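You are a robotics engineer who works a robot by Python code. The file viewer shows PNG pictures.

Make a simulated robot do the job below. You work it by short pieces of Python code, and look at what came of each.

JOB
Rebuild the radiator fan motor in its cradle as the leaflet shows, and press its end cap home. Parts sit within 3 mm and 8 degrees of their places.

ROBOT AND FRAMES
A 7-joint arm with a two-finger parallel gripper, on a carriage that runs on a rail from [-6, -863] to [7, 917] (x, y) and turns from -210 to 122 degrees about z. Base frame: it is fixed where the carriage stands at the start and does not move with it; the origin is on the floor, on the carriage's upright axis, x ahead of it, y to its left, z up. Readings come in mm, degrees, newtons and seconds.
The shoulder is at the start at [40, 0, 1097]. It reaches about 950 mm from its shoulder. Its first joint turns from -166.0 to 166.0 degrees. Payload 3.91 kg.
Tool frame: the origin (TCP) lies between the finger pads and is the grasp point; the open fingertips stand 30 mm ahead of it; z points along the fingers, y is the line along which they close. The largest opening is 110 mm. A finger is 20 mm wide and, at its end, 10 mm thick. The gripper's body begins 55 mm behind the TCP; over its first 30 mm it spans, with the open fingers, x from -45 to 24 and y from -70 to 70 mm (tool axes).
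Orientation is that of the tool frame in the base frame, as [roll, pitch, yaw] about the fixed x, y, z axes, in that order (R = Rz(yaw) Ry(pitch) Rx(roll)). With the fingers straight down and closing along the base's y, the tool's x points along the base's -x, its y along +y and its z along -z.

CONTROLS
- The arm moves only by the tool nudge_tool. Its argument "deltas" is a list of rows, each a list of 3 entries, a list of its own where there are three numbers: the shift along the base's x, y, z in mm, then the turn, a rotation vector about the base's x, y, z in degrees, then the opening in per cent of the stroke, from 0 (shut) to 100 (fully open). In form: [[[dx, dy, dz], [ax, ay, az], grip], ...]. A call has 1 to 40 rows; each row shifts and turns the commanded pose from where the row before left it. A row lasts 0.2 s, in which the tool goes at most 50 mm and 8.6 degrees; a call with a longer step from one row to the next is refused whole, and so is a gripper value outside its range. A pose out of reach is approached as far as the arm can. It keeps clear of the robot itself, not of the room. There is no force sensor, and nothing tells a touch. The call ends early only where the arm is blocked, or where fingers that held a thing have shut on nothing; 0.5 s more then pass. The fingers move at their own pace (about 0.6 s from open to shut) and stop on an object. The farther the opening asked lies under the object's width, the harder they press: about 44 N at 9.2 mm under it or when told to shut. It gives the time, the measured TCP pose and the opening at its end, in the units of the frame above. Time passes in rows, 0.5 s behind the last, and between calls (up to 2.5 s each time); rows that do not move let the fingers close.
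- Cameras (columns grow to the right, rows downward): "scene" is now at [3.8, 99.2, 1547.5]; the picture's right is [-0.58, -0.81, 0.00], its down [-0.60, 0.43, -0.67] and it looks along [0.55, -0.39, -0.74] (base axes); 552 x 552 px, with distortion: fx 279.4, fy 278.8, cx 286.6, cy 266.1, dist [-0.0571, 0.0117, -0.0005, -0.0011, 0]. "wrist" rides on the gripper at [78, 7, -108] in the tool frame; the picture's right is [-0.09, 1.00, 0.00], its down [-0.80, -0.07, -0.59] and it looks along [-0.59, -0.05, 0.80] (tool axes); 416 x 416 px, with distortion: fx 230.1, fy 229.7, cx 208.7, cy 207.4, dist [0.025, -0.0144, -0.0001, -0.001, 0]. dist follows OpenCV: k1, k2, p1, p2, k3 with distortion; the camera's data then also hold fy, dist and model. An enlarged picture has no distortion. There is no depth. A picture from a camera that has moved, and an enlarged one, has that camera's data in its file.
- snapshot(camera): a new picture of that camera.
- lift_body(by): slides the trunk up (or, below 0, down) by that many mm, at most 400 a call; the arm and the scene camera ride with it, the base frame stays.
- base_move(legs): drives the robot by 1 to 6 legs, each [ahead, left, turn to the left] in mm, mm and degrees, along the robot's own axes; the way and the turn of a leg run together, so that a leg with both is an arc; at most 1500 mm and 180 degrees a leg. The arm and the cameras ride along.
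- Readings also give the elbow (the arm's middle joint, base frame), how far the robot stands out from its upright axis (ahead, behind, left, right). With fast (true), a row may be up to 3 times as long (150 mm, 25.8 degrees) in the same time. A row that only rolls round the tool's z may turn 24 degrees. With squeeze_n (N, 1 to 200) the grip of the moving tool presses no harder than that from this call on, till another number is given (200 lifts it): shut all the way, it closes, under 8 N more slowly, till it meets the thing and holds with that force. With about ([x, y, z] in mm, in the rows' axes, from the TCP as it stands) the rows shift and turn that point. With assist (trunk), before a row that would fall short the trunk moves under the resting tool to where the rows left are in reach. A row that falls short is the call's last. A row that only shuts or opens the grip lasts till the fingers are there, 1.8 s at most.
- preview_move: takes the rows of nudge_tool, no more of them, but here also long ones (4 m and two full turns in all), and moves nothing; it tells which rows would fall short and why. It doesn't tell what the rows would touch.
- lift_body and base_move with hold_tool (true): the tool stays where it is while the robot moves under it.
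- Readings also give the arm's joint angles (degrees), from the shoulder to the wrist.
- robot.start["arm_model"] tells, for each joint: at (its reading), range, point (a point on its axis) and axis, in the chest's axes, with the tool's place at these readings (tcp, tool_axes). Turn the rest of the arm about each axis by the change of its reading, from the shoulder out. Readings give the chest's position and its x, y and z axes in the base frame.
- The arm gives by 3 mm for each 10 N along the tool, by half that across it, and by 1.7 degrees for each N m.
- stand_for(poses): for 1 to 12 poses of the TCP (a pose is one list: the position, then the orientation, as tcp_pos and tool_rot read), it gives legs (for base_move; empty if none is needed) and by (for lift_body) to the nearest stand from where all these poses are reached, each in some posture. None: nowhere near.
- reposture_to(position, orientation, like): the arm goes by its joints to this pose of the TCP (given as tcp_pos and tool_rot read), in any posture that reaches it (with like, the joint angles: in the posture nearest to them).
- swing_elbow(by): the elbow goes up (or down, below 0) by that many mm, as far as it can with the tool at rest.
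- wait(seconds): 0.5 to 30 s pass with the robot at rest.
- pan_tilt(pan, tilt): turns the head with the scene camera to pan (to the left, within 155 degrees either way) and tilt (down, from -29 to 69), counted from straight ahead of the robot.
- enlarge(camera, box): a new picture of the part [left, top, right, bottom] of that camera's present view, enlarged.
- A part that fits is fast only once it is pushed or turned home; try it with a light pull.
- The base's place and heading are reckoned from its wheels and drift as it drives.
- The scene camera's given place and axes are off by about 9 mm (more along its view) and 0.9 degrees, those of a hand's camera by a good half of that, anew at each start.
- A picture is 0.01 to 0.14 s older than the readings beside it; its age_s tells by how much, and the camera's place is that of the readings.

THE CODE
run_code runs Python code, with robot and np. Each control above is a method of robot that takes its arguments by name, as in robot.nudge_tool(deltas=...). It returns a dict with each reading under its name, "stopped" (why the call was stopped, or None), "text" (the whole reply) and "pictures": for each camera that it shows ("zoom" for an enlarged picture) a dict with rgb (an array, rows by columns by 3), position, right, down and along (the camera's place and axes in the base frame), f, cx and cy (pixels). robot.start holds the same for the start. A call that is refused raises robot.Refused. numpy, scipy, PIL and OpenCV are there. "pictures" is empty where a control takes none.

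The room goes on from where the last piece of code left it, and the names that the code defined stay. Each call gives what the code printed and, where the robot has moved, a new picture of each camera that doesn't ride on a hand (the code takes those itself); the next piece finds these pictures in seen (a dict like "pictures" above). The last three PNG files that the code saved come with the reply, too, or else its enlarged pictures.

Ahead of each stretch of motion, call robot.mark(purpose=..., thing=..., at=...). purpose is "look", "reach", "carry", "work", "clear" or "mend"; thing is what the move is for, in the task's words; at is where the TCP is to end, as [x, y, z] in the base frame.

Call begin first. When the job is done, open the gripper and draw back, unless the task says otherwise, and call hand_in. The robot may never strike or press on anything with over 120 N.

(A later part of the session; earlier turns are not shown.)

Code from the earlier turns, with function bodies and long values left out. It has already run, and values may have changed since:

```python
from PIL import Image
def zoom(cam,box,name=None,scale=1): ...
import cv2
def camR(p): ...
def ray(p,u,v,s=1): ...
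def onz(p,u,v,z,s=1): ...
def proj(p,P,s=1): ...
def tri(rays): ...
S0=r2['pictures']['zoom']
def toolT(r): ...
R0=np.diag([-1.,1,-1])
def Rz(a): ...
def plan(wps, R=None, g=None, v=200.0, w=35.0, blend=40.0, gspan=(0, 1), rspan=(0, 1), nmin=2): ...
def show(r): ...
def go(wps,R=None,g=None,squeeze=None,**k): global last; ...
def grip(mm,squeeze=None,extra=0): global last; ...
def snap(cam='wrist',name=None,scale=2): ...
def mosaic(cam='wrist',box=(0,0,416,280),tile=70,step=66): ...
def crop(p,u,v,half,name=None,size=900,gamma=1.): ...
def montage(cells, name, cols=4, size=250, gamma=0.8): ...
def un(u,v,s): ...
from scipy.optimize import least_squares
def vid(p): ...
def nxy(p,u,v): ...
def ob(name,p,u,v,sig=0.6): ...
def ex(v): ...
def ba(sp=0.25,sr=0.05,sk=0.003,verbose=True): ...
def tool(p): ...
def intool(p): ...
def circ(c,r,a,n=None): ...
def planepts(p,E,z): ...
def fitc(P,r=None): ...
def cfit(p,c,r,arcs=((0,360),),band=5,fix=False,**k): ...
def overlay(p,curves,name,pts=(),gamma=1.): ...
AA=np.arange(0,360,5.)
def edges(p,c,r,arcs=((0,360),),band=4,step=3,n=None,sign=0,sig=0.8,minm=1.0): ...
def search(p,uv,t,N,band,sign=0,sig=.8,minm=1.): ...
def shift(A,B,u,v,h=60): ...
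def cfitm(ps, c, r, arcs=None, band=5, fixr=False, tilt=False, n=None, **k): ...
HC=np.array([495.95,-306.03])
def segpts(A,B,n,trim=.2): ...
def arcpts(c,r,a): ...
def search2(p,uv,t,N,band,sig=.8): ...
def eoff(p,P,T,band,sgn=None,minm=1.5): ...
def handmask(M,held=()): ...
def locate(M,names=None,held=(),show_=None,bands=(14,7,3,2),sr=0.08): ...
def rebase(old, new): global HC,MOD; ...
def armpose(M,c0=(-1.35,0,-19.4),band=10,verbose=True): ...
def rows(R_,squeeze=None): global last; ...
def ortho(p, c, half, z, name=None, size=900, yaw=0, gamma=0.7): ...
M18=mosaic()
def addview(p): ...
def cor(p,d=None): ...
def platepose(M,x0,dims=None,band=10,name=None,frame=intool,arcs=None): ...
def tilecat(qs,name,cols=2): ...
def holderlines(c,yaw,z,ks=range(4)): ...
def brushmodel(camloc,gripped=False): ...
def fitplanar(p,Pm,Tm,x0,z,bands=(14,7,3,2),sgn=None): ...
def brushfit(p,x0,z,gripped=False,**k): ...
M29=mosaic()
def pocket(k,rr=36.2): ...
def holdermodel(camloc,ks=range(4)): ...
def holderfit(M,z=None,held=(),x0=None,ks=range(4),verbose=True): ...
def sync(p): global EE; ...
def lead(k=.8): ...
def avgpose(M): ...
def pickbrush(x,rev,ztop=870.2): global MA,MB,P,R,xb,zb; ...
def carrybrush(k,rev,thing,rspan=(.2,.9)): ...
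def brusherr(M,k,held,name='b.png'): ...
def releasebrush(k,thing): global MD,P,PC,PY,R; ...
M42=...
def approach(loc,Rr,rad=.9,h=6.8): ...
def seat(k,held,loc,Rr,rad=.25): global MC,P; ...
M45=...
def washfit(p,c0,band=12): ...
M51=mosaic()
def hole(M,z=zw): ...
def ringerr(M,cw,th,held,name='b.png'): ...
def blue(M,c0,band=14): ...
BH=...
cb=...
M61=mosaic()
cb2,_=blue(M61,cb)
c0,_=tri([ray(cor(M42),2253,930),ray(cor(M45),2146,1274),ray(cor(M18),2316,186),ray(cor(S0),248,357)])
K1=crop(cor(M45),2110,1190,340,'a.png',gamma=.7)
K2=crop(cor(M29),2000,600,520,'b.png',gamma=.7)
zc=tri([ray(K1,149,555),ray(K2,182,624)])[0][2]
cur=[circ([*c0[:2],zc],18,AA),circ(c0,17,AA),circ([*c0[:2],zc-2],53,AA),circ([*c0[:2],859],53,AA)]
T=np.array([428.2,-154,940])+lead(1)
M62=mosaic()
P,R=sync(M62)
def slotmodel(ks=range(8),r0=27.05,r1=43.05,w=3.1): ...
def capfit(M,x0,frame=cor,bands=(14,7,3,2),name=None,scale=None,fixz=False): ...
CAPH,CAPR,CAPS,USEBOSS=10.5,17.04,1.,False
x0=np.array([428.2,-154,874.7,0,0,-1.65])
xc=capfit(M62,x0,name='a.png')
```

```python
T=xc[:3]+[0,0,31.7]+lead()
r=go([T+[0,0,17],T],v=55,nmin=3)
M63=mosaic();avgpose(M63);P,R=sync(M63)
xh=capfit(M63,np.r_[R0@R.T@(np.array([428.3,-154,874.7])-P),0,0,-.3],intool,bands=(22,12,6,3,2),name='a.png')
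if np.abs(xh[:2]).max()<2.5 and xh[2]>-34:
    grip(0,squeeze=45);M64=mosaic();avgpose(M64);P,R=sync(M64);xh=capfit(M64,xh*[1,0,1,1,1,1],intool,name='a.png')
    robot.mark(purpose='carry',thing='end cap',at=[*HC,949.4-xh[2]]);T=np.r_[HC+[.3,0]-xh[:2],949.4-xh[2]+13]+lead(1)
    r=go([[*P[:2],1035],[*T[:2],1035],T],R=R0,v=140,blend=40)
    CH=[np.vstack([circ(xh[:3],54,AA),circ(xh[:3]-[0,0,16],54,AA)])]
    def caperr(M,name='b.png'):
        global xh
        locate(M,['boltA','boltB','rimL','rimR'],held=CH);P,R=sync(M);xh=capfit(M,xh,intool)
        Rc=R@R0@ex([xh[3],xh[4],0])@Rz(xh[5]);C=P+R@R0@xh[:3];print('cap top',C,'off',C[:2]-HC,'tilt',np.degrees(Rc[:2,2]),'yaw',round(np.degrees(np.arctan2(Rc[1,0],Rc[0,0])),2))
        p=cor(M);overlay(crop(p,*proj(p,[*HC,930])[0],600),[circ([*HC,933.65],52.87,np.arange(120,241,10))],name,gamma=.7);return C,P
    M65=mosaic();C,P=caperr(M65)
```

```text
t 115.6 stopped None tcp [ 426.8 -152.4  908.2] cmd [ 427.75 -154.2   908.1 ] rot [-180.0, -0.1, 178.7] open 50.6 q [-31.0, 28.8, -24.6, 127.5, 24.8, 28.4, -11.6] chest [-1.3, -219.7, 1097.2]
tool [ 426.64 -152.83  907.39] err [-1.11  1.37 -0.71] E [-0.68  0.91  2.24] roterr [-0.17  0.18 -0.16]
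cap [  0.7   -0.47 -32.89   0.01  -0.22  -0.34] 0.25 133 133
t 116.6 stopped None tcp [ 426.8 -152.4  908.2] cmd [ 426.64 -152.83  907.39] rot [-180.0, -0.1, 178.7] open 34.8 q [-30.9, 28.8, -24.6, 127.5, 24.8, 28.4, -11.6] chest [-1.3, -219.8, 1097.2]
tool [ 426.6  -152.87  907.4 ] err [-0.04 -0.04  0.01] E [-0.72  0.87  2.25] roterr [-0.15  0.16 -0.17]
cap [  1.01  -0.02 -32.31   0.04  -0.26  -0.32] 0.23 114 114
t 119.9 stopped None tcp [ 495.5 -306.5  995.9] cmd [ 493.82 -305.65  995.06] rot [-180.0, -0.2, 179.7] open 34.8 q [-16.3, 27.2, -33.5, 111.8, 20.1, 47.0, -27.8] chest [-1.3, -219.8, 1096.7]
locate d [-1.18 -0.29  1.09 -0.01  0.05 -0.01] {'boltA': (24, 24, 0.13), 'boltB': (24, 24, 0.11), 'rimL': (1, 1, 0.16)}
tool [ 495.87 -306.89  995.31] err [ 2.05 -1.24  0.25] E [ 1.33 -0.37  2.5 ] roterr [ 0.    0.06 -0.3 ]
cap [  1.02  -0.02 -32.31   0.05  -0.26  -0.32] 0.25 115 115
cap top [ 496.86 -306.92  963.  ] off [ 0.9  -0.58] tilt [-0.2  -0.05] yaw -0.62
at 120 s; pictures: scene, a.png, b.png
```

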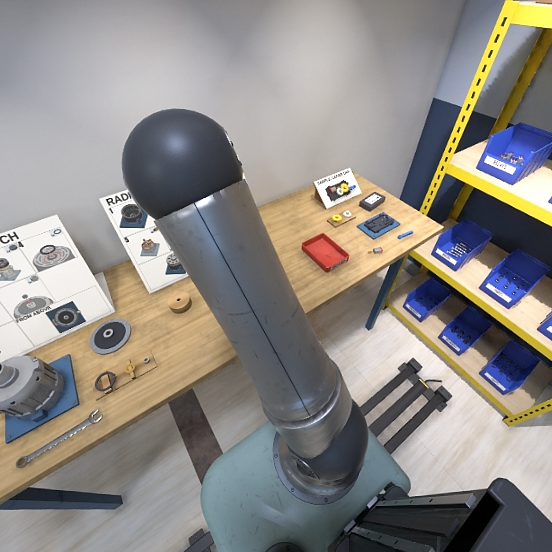

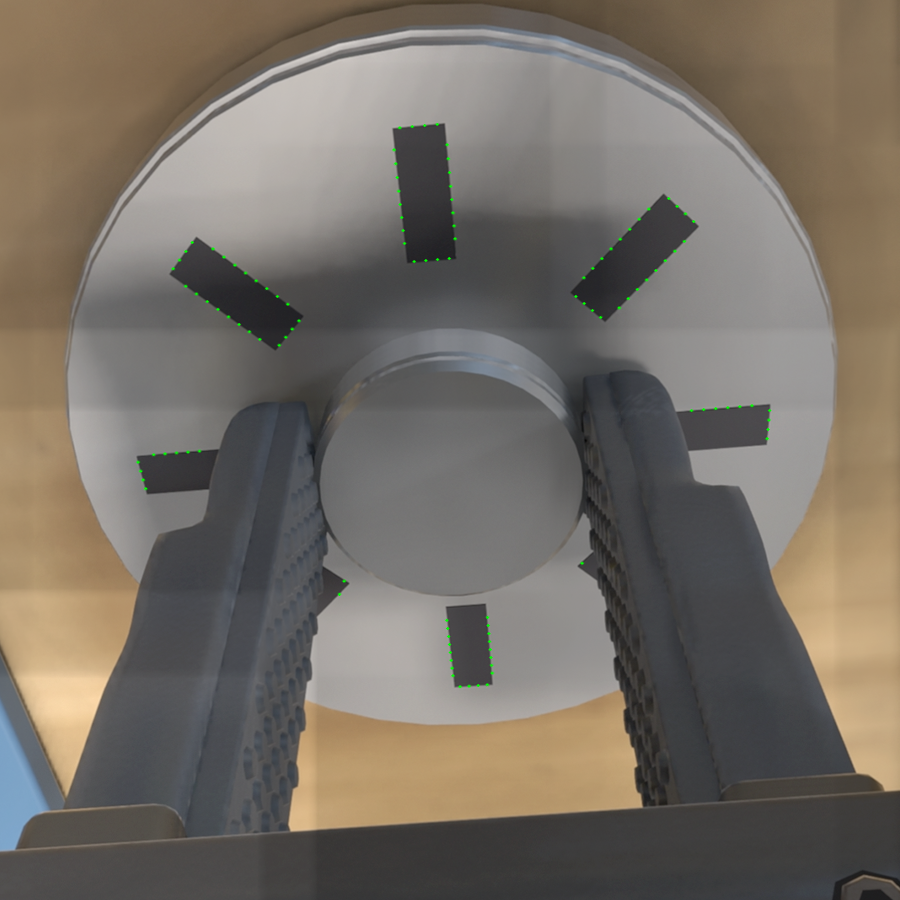

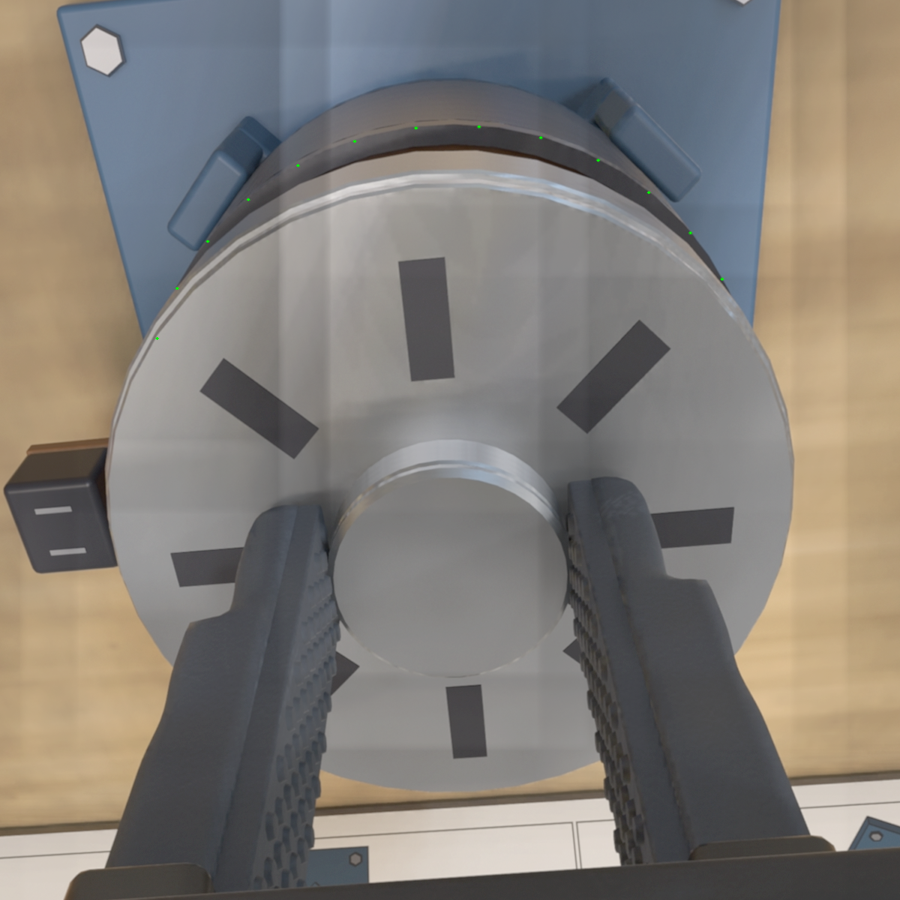

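```python
dl=np.r_[np.array([496.35,-306.35])-C[:2],0]+lead(.3)*[1,1,0]
rows([(dl+[0,0,-4],0),([0,0,-5],0),([0,0,-4],0),([0,0,-2.3],0)])
M66=mosaic();C,P=caperr(M66)
```

```text
t 120.8 stopped None tcp [ 495.1 -306.   983.1] cmd [ 495.55 -306.49  980.01] rot [-180.0, -0.1, 179.7] open 34.8 q [-16.8, 28.7, -34.1, 112.5, 22.1, 45.5, -29.3] chest [-1.6, -220.2, 1096.8]
locate d [ 0.68 -0.64 -0.09 -0.02 -0.03 -0.06] {'boltA': (24, 24, 0.12), 'boltB': (24, 24, 0.11)}
tool [ 495.48 -305.89  983.38] err [-0.08  0.61  3.37] E [1.25 0.23 5.87] roterr [-0.13  0.04 -0.29]
cap [  0.98  -0.03 -32.3    0.01  -0.15  -0.3 ] 0.27 115 115
cap top [ 496.44 -305.99  951.08] off [0.48 0.35] tilt [-0.12  0.12] yaw -0.59
at 121 s; pictures: scene, b.png
```

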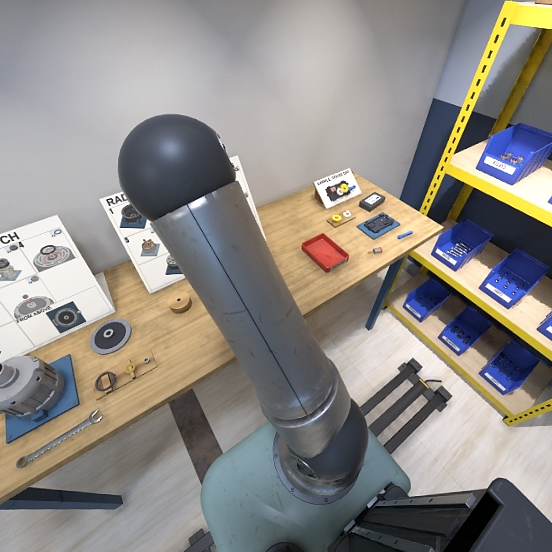

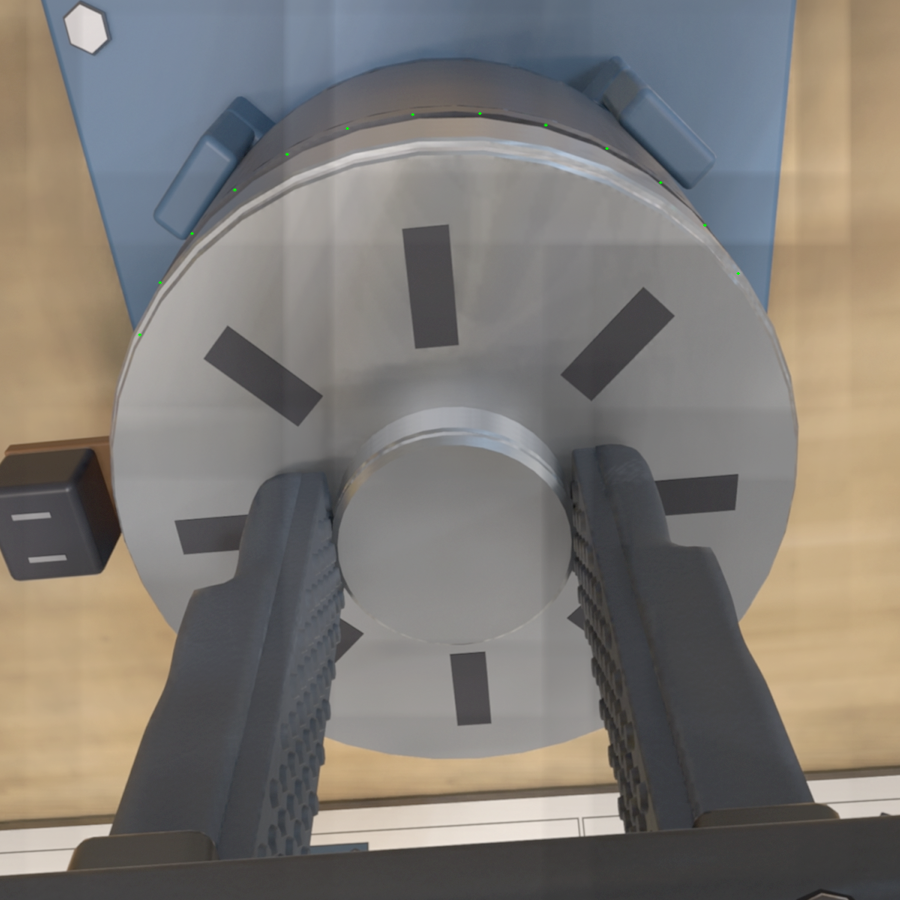

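```python
robot.mark(purpose='work',thing='end cap',at=[*P[:2],P[2]-2])
rows([([-.2,-.2,-2.5],0),([0,0,-2.5],0),([0,0,-2.5],0),([0,0,0],0)])
M67=mosaic();C,P=caperr(M67)
```

```text
t 121.8 stopped None tcp [ 494.4 -307.4  980.4] cmd [ 495.28 -306.09  975.88] rot [179.9, 0.1, 179.7] open 34.9 q [-16.4, 28.9, -33.7, 112.6, 22.5, 44.9, -29.7] chest [-2.7, -220.6, 1098.3]
locate d [ 0.46 -0.32  1.04 -0.01 -0.02 -0.03] {'boltA': (24, 24, 0.11), 'boltB': (24, 24, 0.09)}
tool [ 495.21 -306.32  980.85] err [-0.07 -0.24  4.97] E [ 1.18 -0.   10.84] roterr [ 0.04 -0.16 -0.36]
cap [  0.79  -0.04 -30.94  -0.12   0.1   -0.24] 0.26 115 115
cap top [ 496.08 -306.34  949.91] off [ 0.13 -0.  ] tilt [-0.06  0.07] yaw -0.6
at 122 s; pictures: scene, b.png
```

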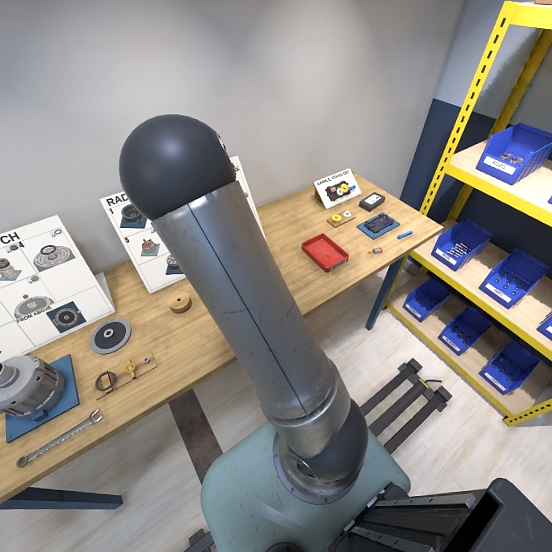

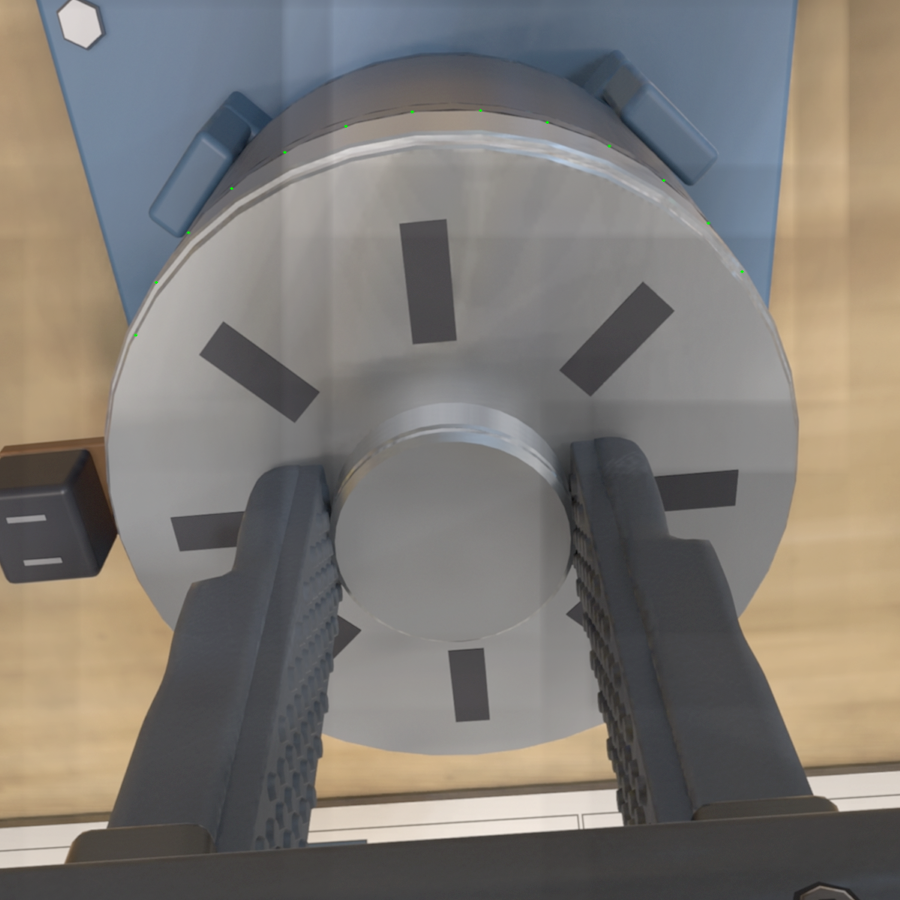

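```python
rows([([0,0,-2.5],0),([0,0,-2.5],0),([0,0,0],0)])
M68=mosaic();C,P=caperr(M68)
```

```text
t 122.5 stopped None tcp [ 494.4 -307.4  980.4] cmd [ 495.21 -306.32  975.85] rot [179.9, 0.2, 179.7] open 34.8 q [-16.3, 29.0, -33.6, 112.6, 22.5, 44.8, -29.7] chest [-3.2, -218.9, 1097.6]
locate d [ 0.51 -0.39  0.61 -0.01 -0.02 -0.04] {'boltA': (24, 24, 0.09), 'boltB': (24, 24, 0.09)}
tool [ 495.2  -306.33  980.43] err [-0.   -0.01  4.58] E [ 1.18 -0.01 15.42] roterr [ 0.03 -0.24 -0.37]
cap [  0.74  -0.03 -30.5   -0.09   0.16  -0.22] 0.26 115 115
cap top [ 496.07 -306.35  949.93] off [ 0.11 -0.01] tilt [-0.07  0.05] yaw -0.59
at 123 s; pictures: scene, b.png
```

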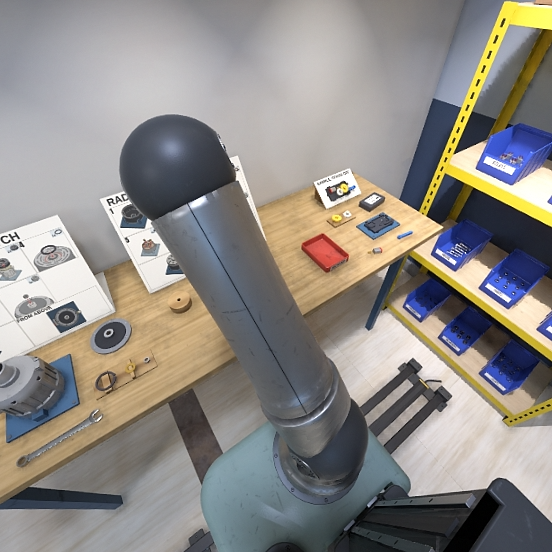

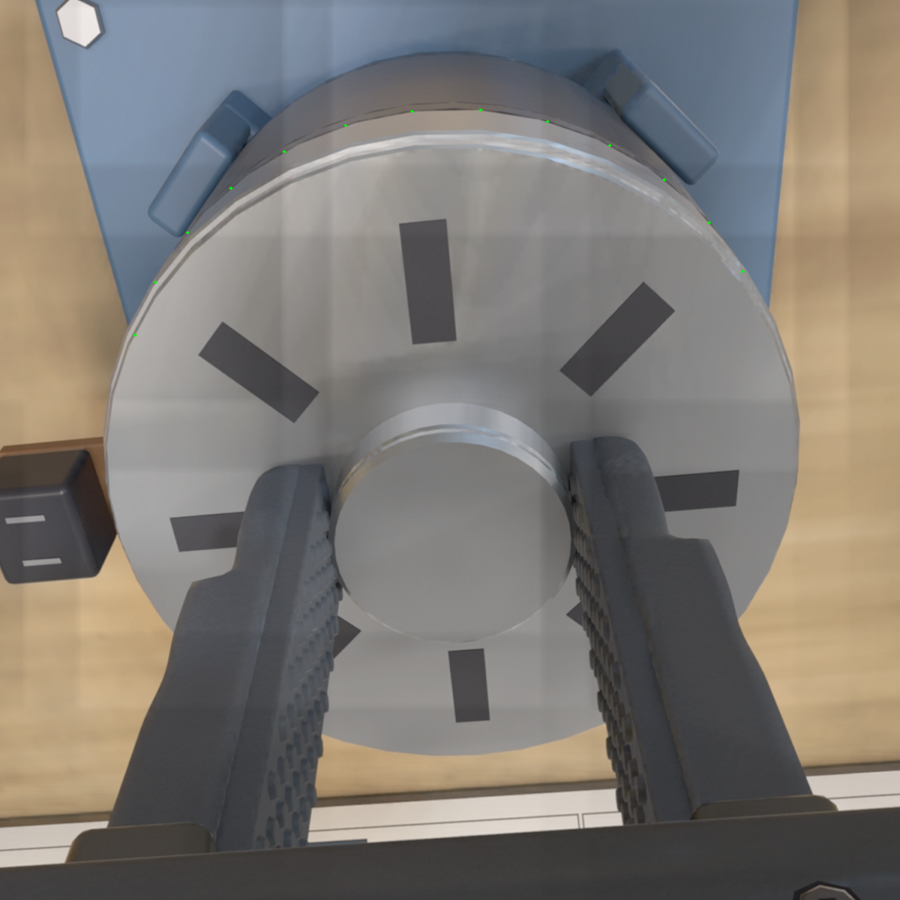

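```python
robot.mark(purpose='work',thing='end cap',at=[*P[:2],P[2]+.5])
rows([([0,0,5],0),([0,0,6],0),([0,0,3.7],0),([0,0,2],0),([0,0,0],0)])
M69=mosaic();C,P=caperr(M69)
```

```text
t 123.6 stopped None tcp [ 494.5 -307.4  980.4] cmd [ 495.2  -306.33  997.13] rot [179.9, 0.0, 179.7] open 34.8 q [-16.4, 28.6, -33.6, 112.8, 22.1, 45.0, -29.4] chest [-1.0, -221.2, 1097.6]
locate d [ 0.07 -0.24 -0.21 -0.   -0.   -0.09] {'boltA': (24, 24, 0.14), 'boltB': (24, 24, 0.14)}
tool [ 495.25 -306.5   980.49] err [  0.04  -0.16 -16.63] E [ 1.22 -0.18 -1.22] roterr [ 0.11 -0.01 -0.35]
cap [  0.78  -0.04 -30.5   -0.08  -0.08  -0.23] 0.26 115 115
cap top [ 496.03 -306.48  949.99] off [ 0.08 -0.14] tilt [-0.09 -0.03] yaw -0.58
at 124 s; pictures: scene, b.png
```

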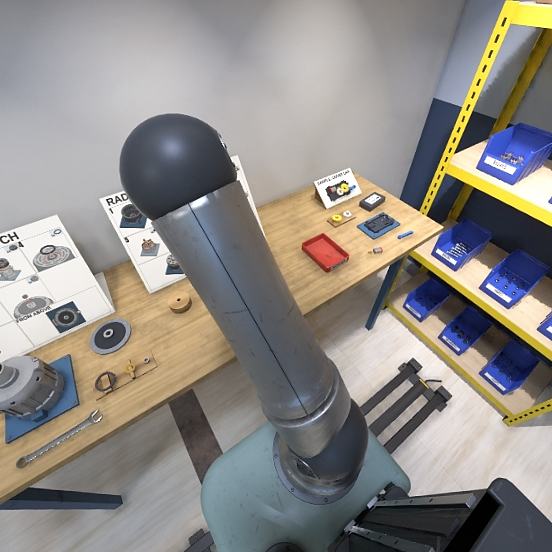

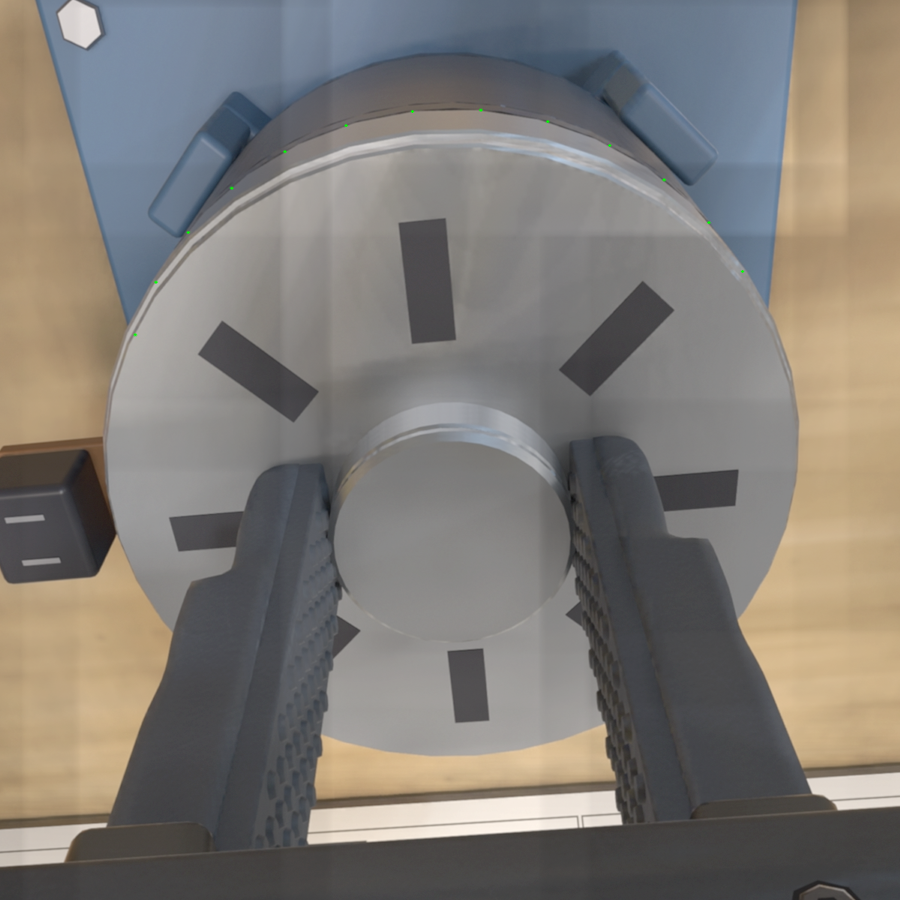

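```python
robot.mark(purpose='clear',thing='end cap',at=[440,-500,1100])
grip(60)
M70=mosaic();xh[2]-=3;C,P=caperr(M70)
```

```text
t 124.2 stopped None tcp [ 494.7 -307.5  984. ] cmd [ 495.25 -306.5   980.49] rot [179.9, 0.0, -180.0] open 59.5 q [-16.3, 28.3, -33.7, 112.7, 21.8, 45.3, -29.7] chest [-1.3, -221.3, 1097.9]
locate d [ 0.25 -0.14  0.17 -0.01 -0.01  0.08] {'boltA': (24, 24, 0.13), 'boltB': (24, 24, 0.1)}
tool [ 494.78 -307.59  983.77] err [-0.47 -1.09  3.28] E [ 0.75 -1.26  2.06] roterr [0.01 0.15 0.02]
cap [  1.7    1.23 -34.12  -0.1   -0.02  -0.61] 0.34 148 148
cap top [ 496.38 -306.35  949.65] off [ 0.43 -0.01] tilt [0.12 0.09] yaw -0.59
at 124 s; pictures: scene, b.png
```

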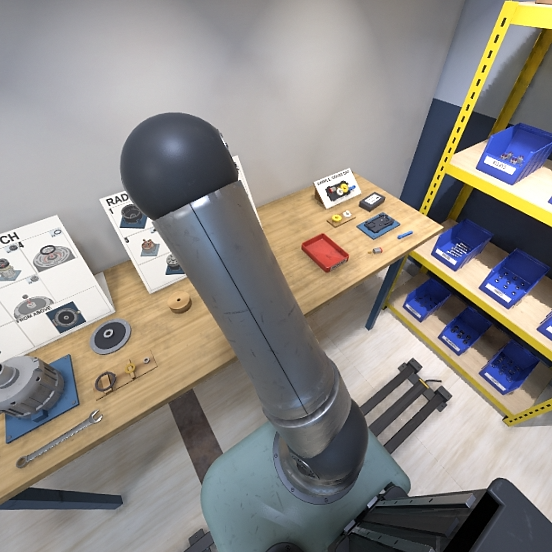

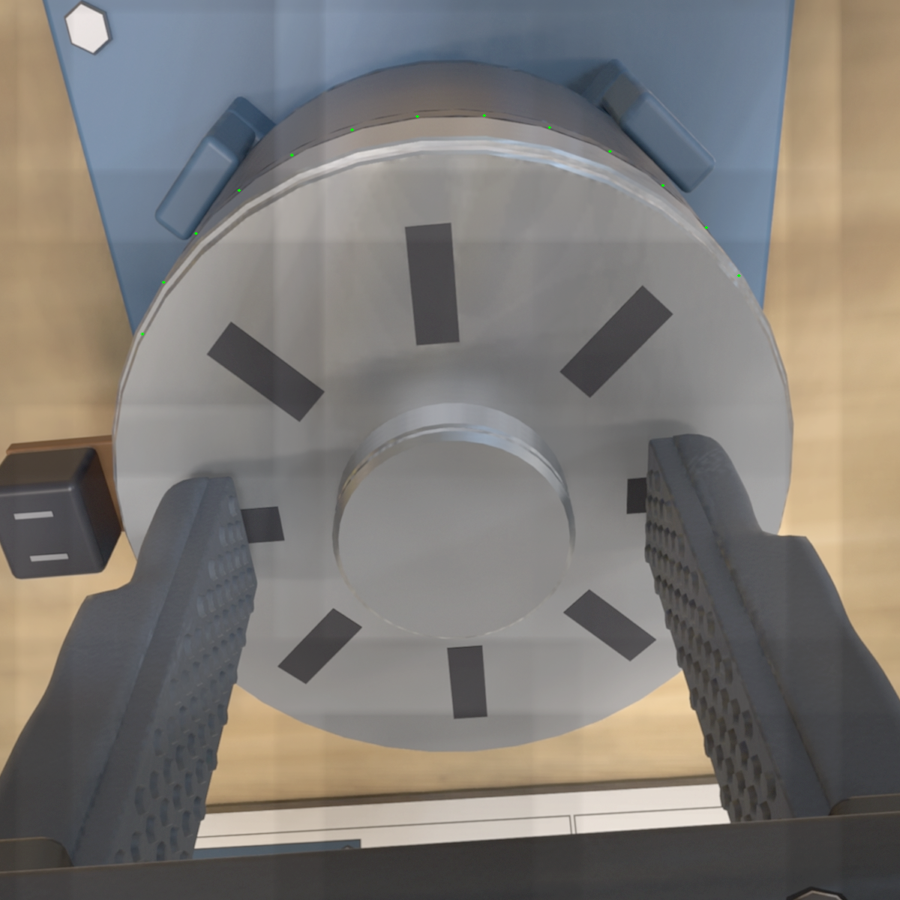

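```python
robot.mark(purpose='clear',thing='end cap',at=[400,-540,1090])
r=go([[*P[:2],1050],[400,-540,1090]],g=110,v=190,blend=30,gspan=(.3,.9),squeeze=200)
Sz=zoom('scene',[205,250,275,320],'a.png',1.7);Sy=zoom('scene',[20,150,380,480],'b.png',1.7)
snap('wrist','c.png')
```

```text
t 126.8 stopped None tcp [ 399.8 -538.3 1090.1] cmd [ 400. -540. 1090.] rot [180.0, -0.3, 179.9] open 109.7 q [7.8, 22.7, -42.3, 102.6, 16.9, 61.4, -55.9] chest [-1.5, -221.2, 1097.1]
at 127 s; pictures: scene, a.png, b.png, c.png
```

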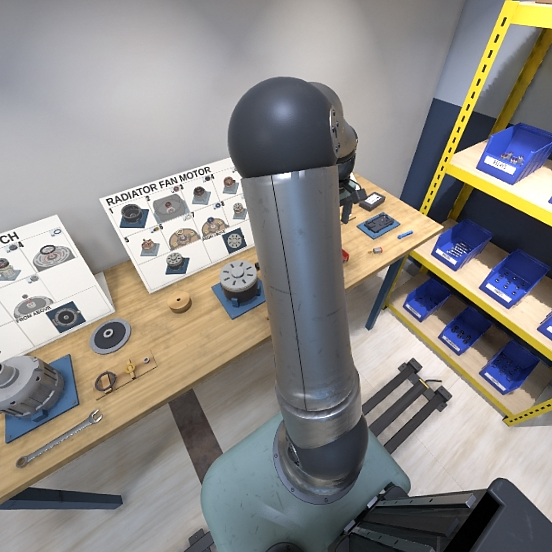

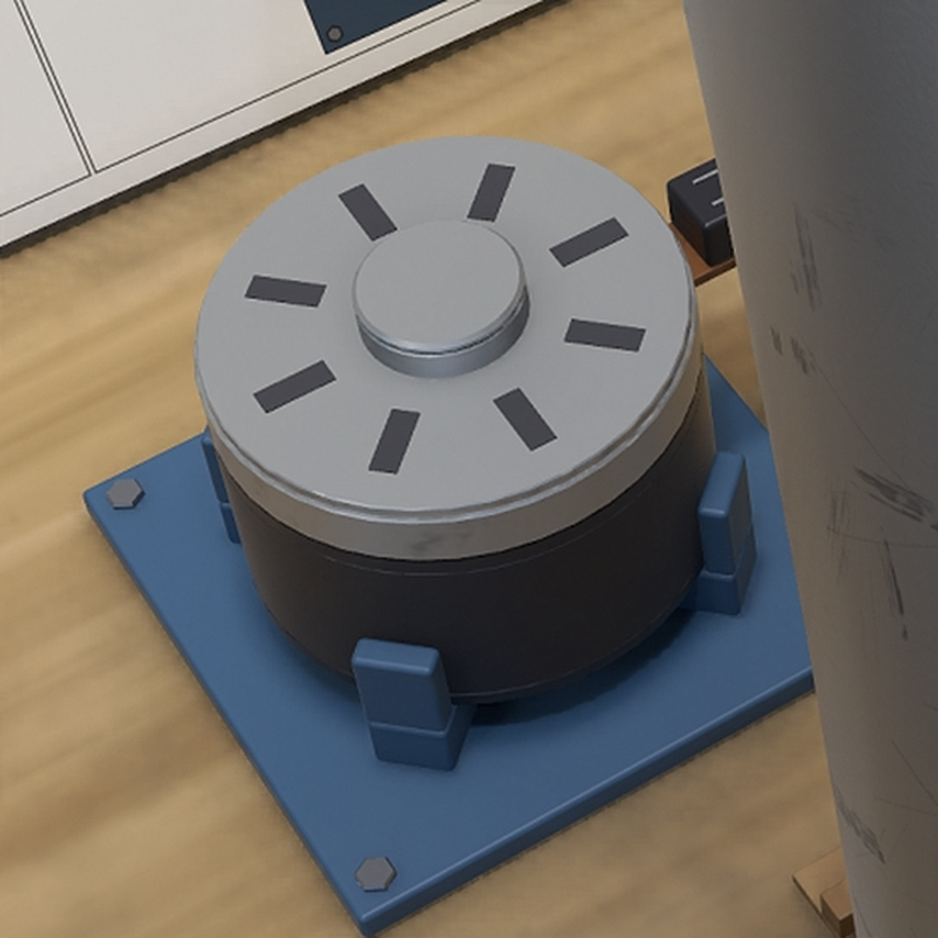

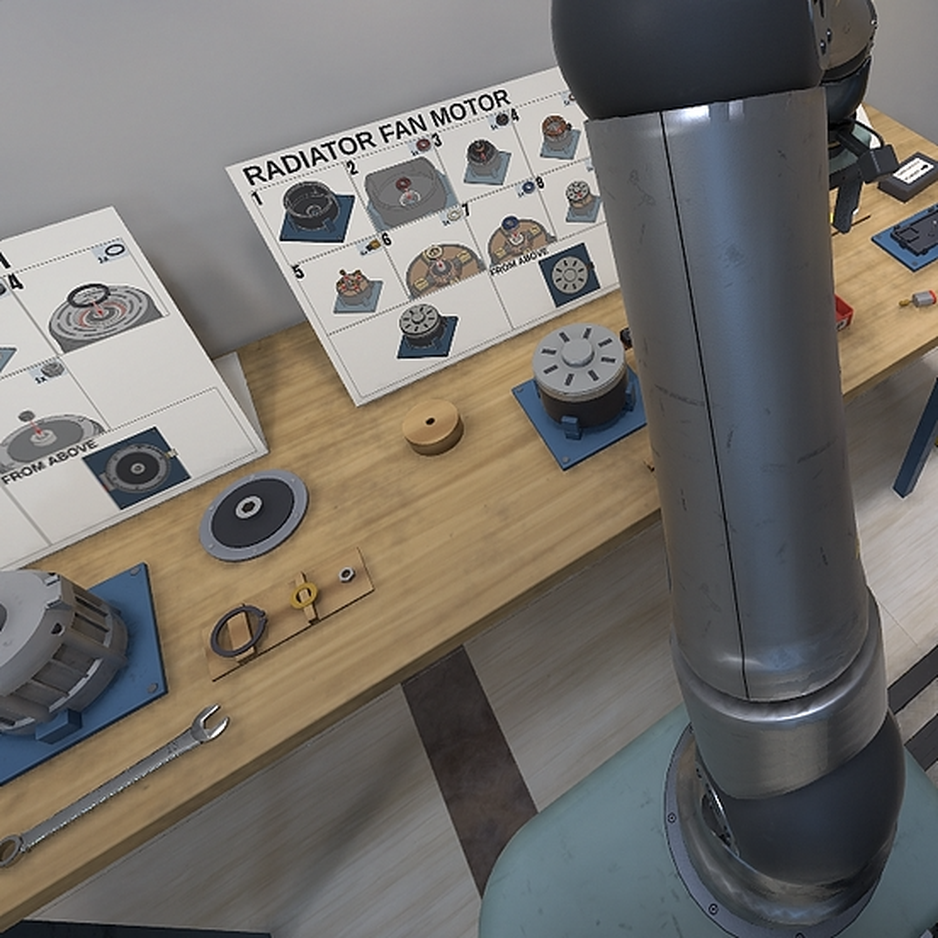

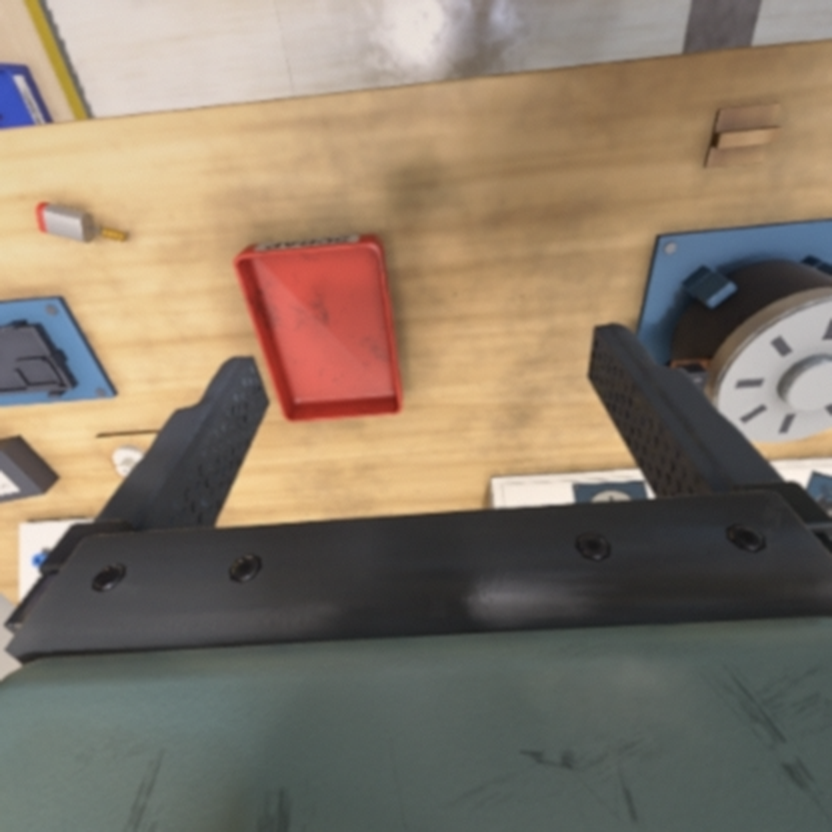

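Request:
hand_in()

```text
Handed in.
```

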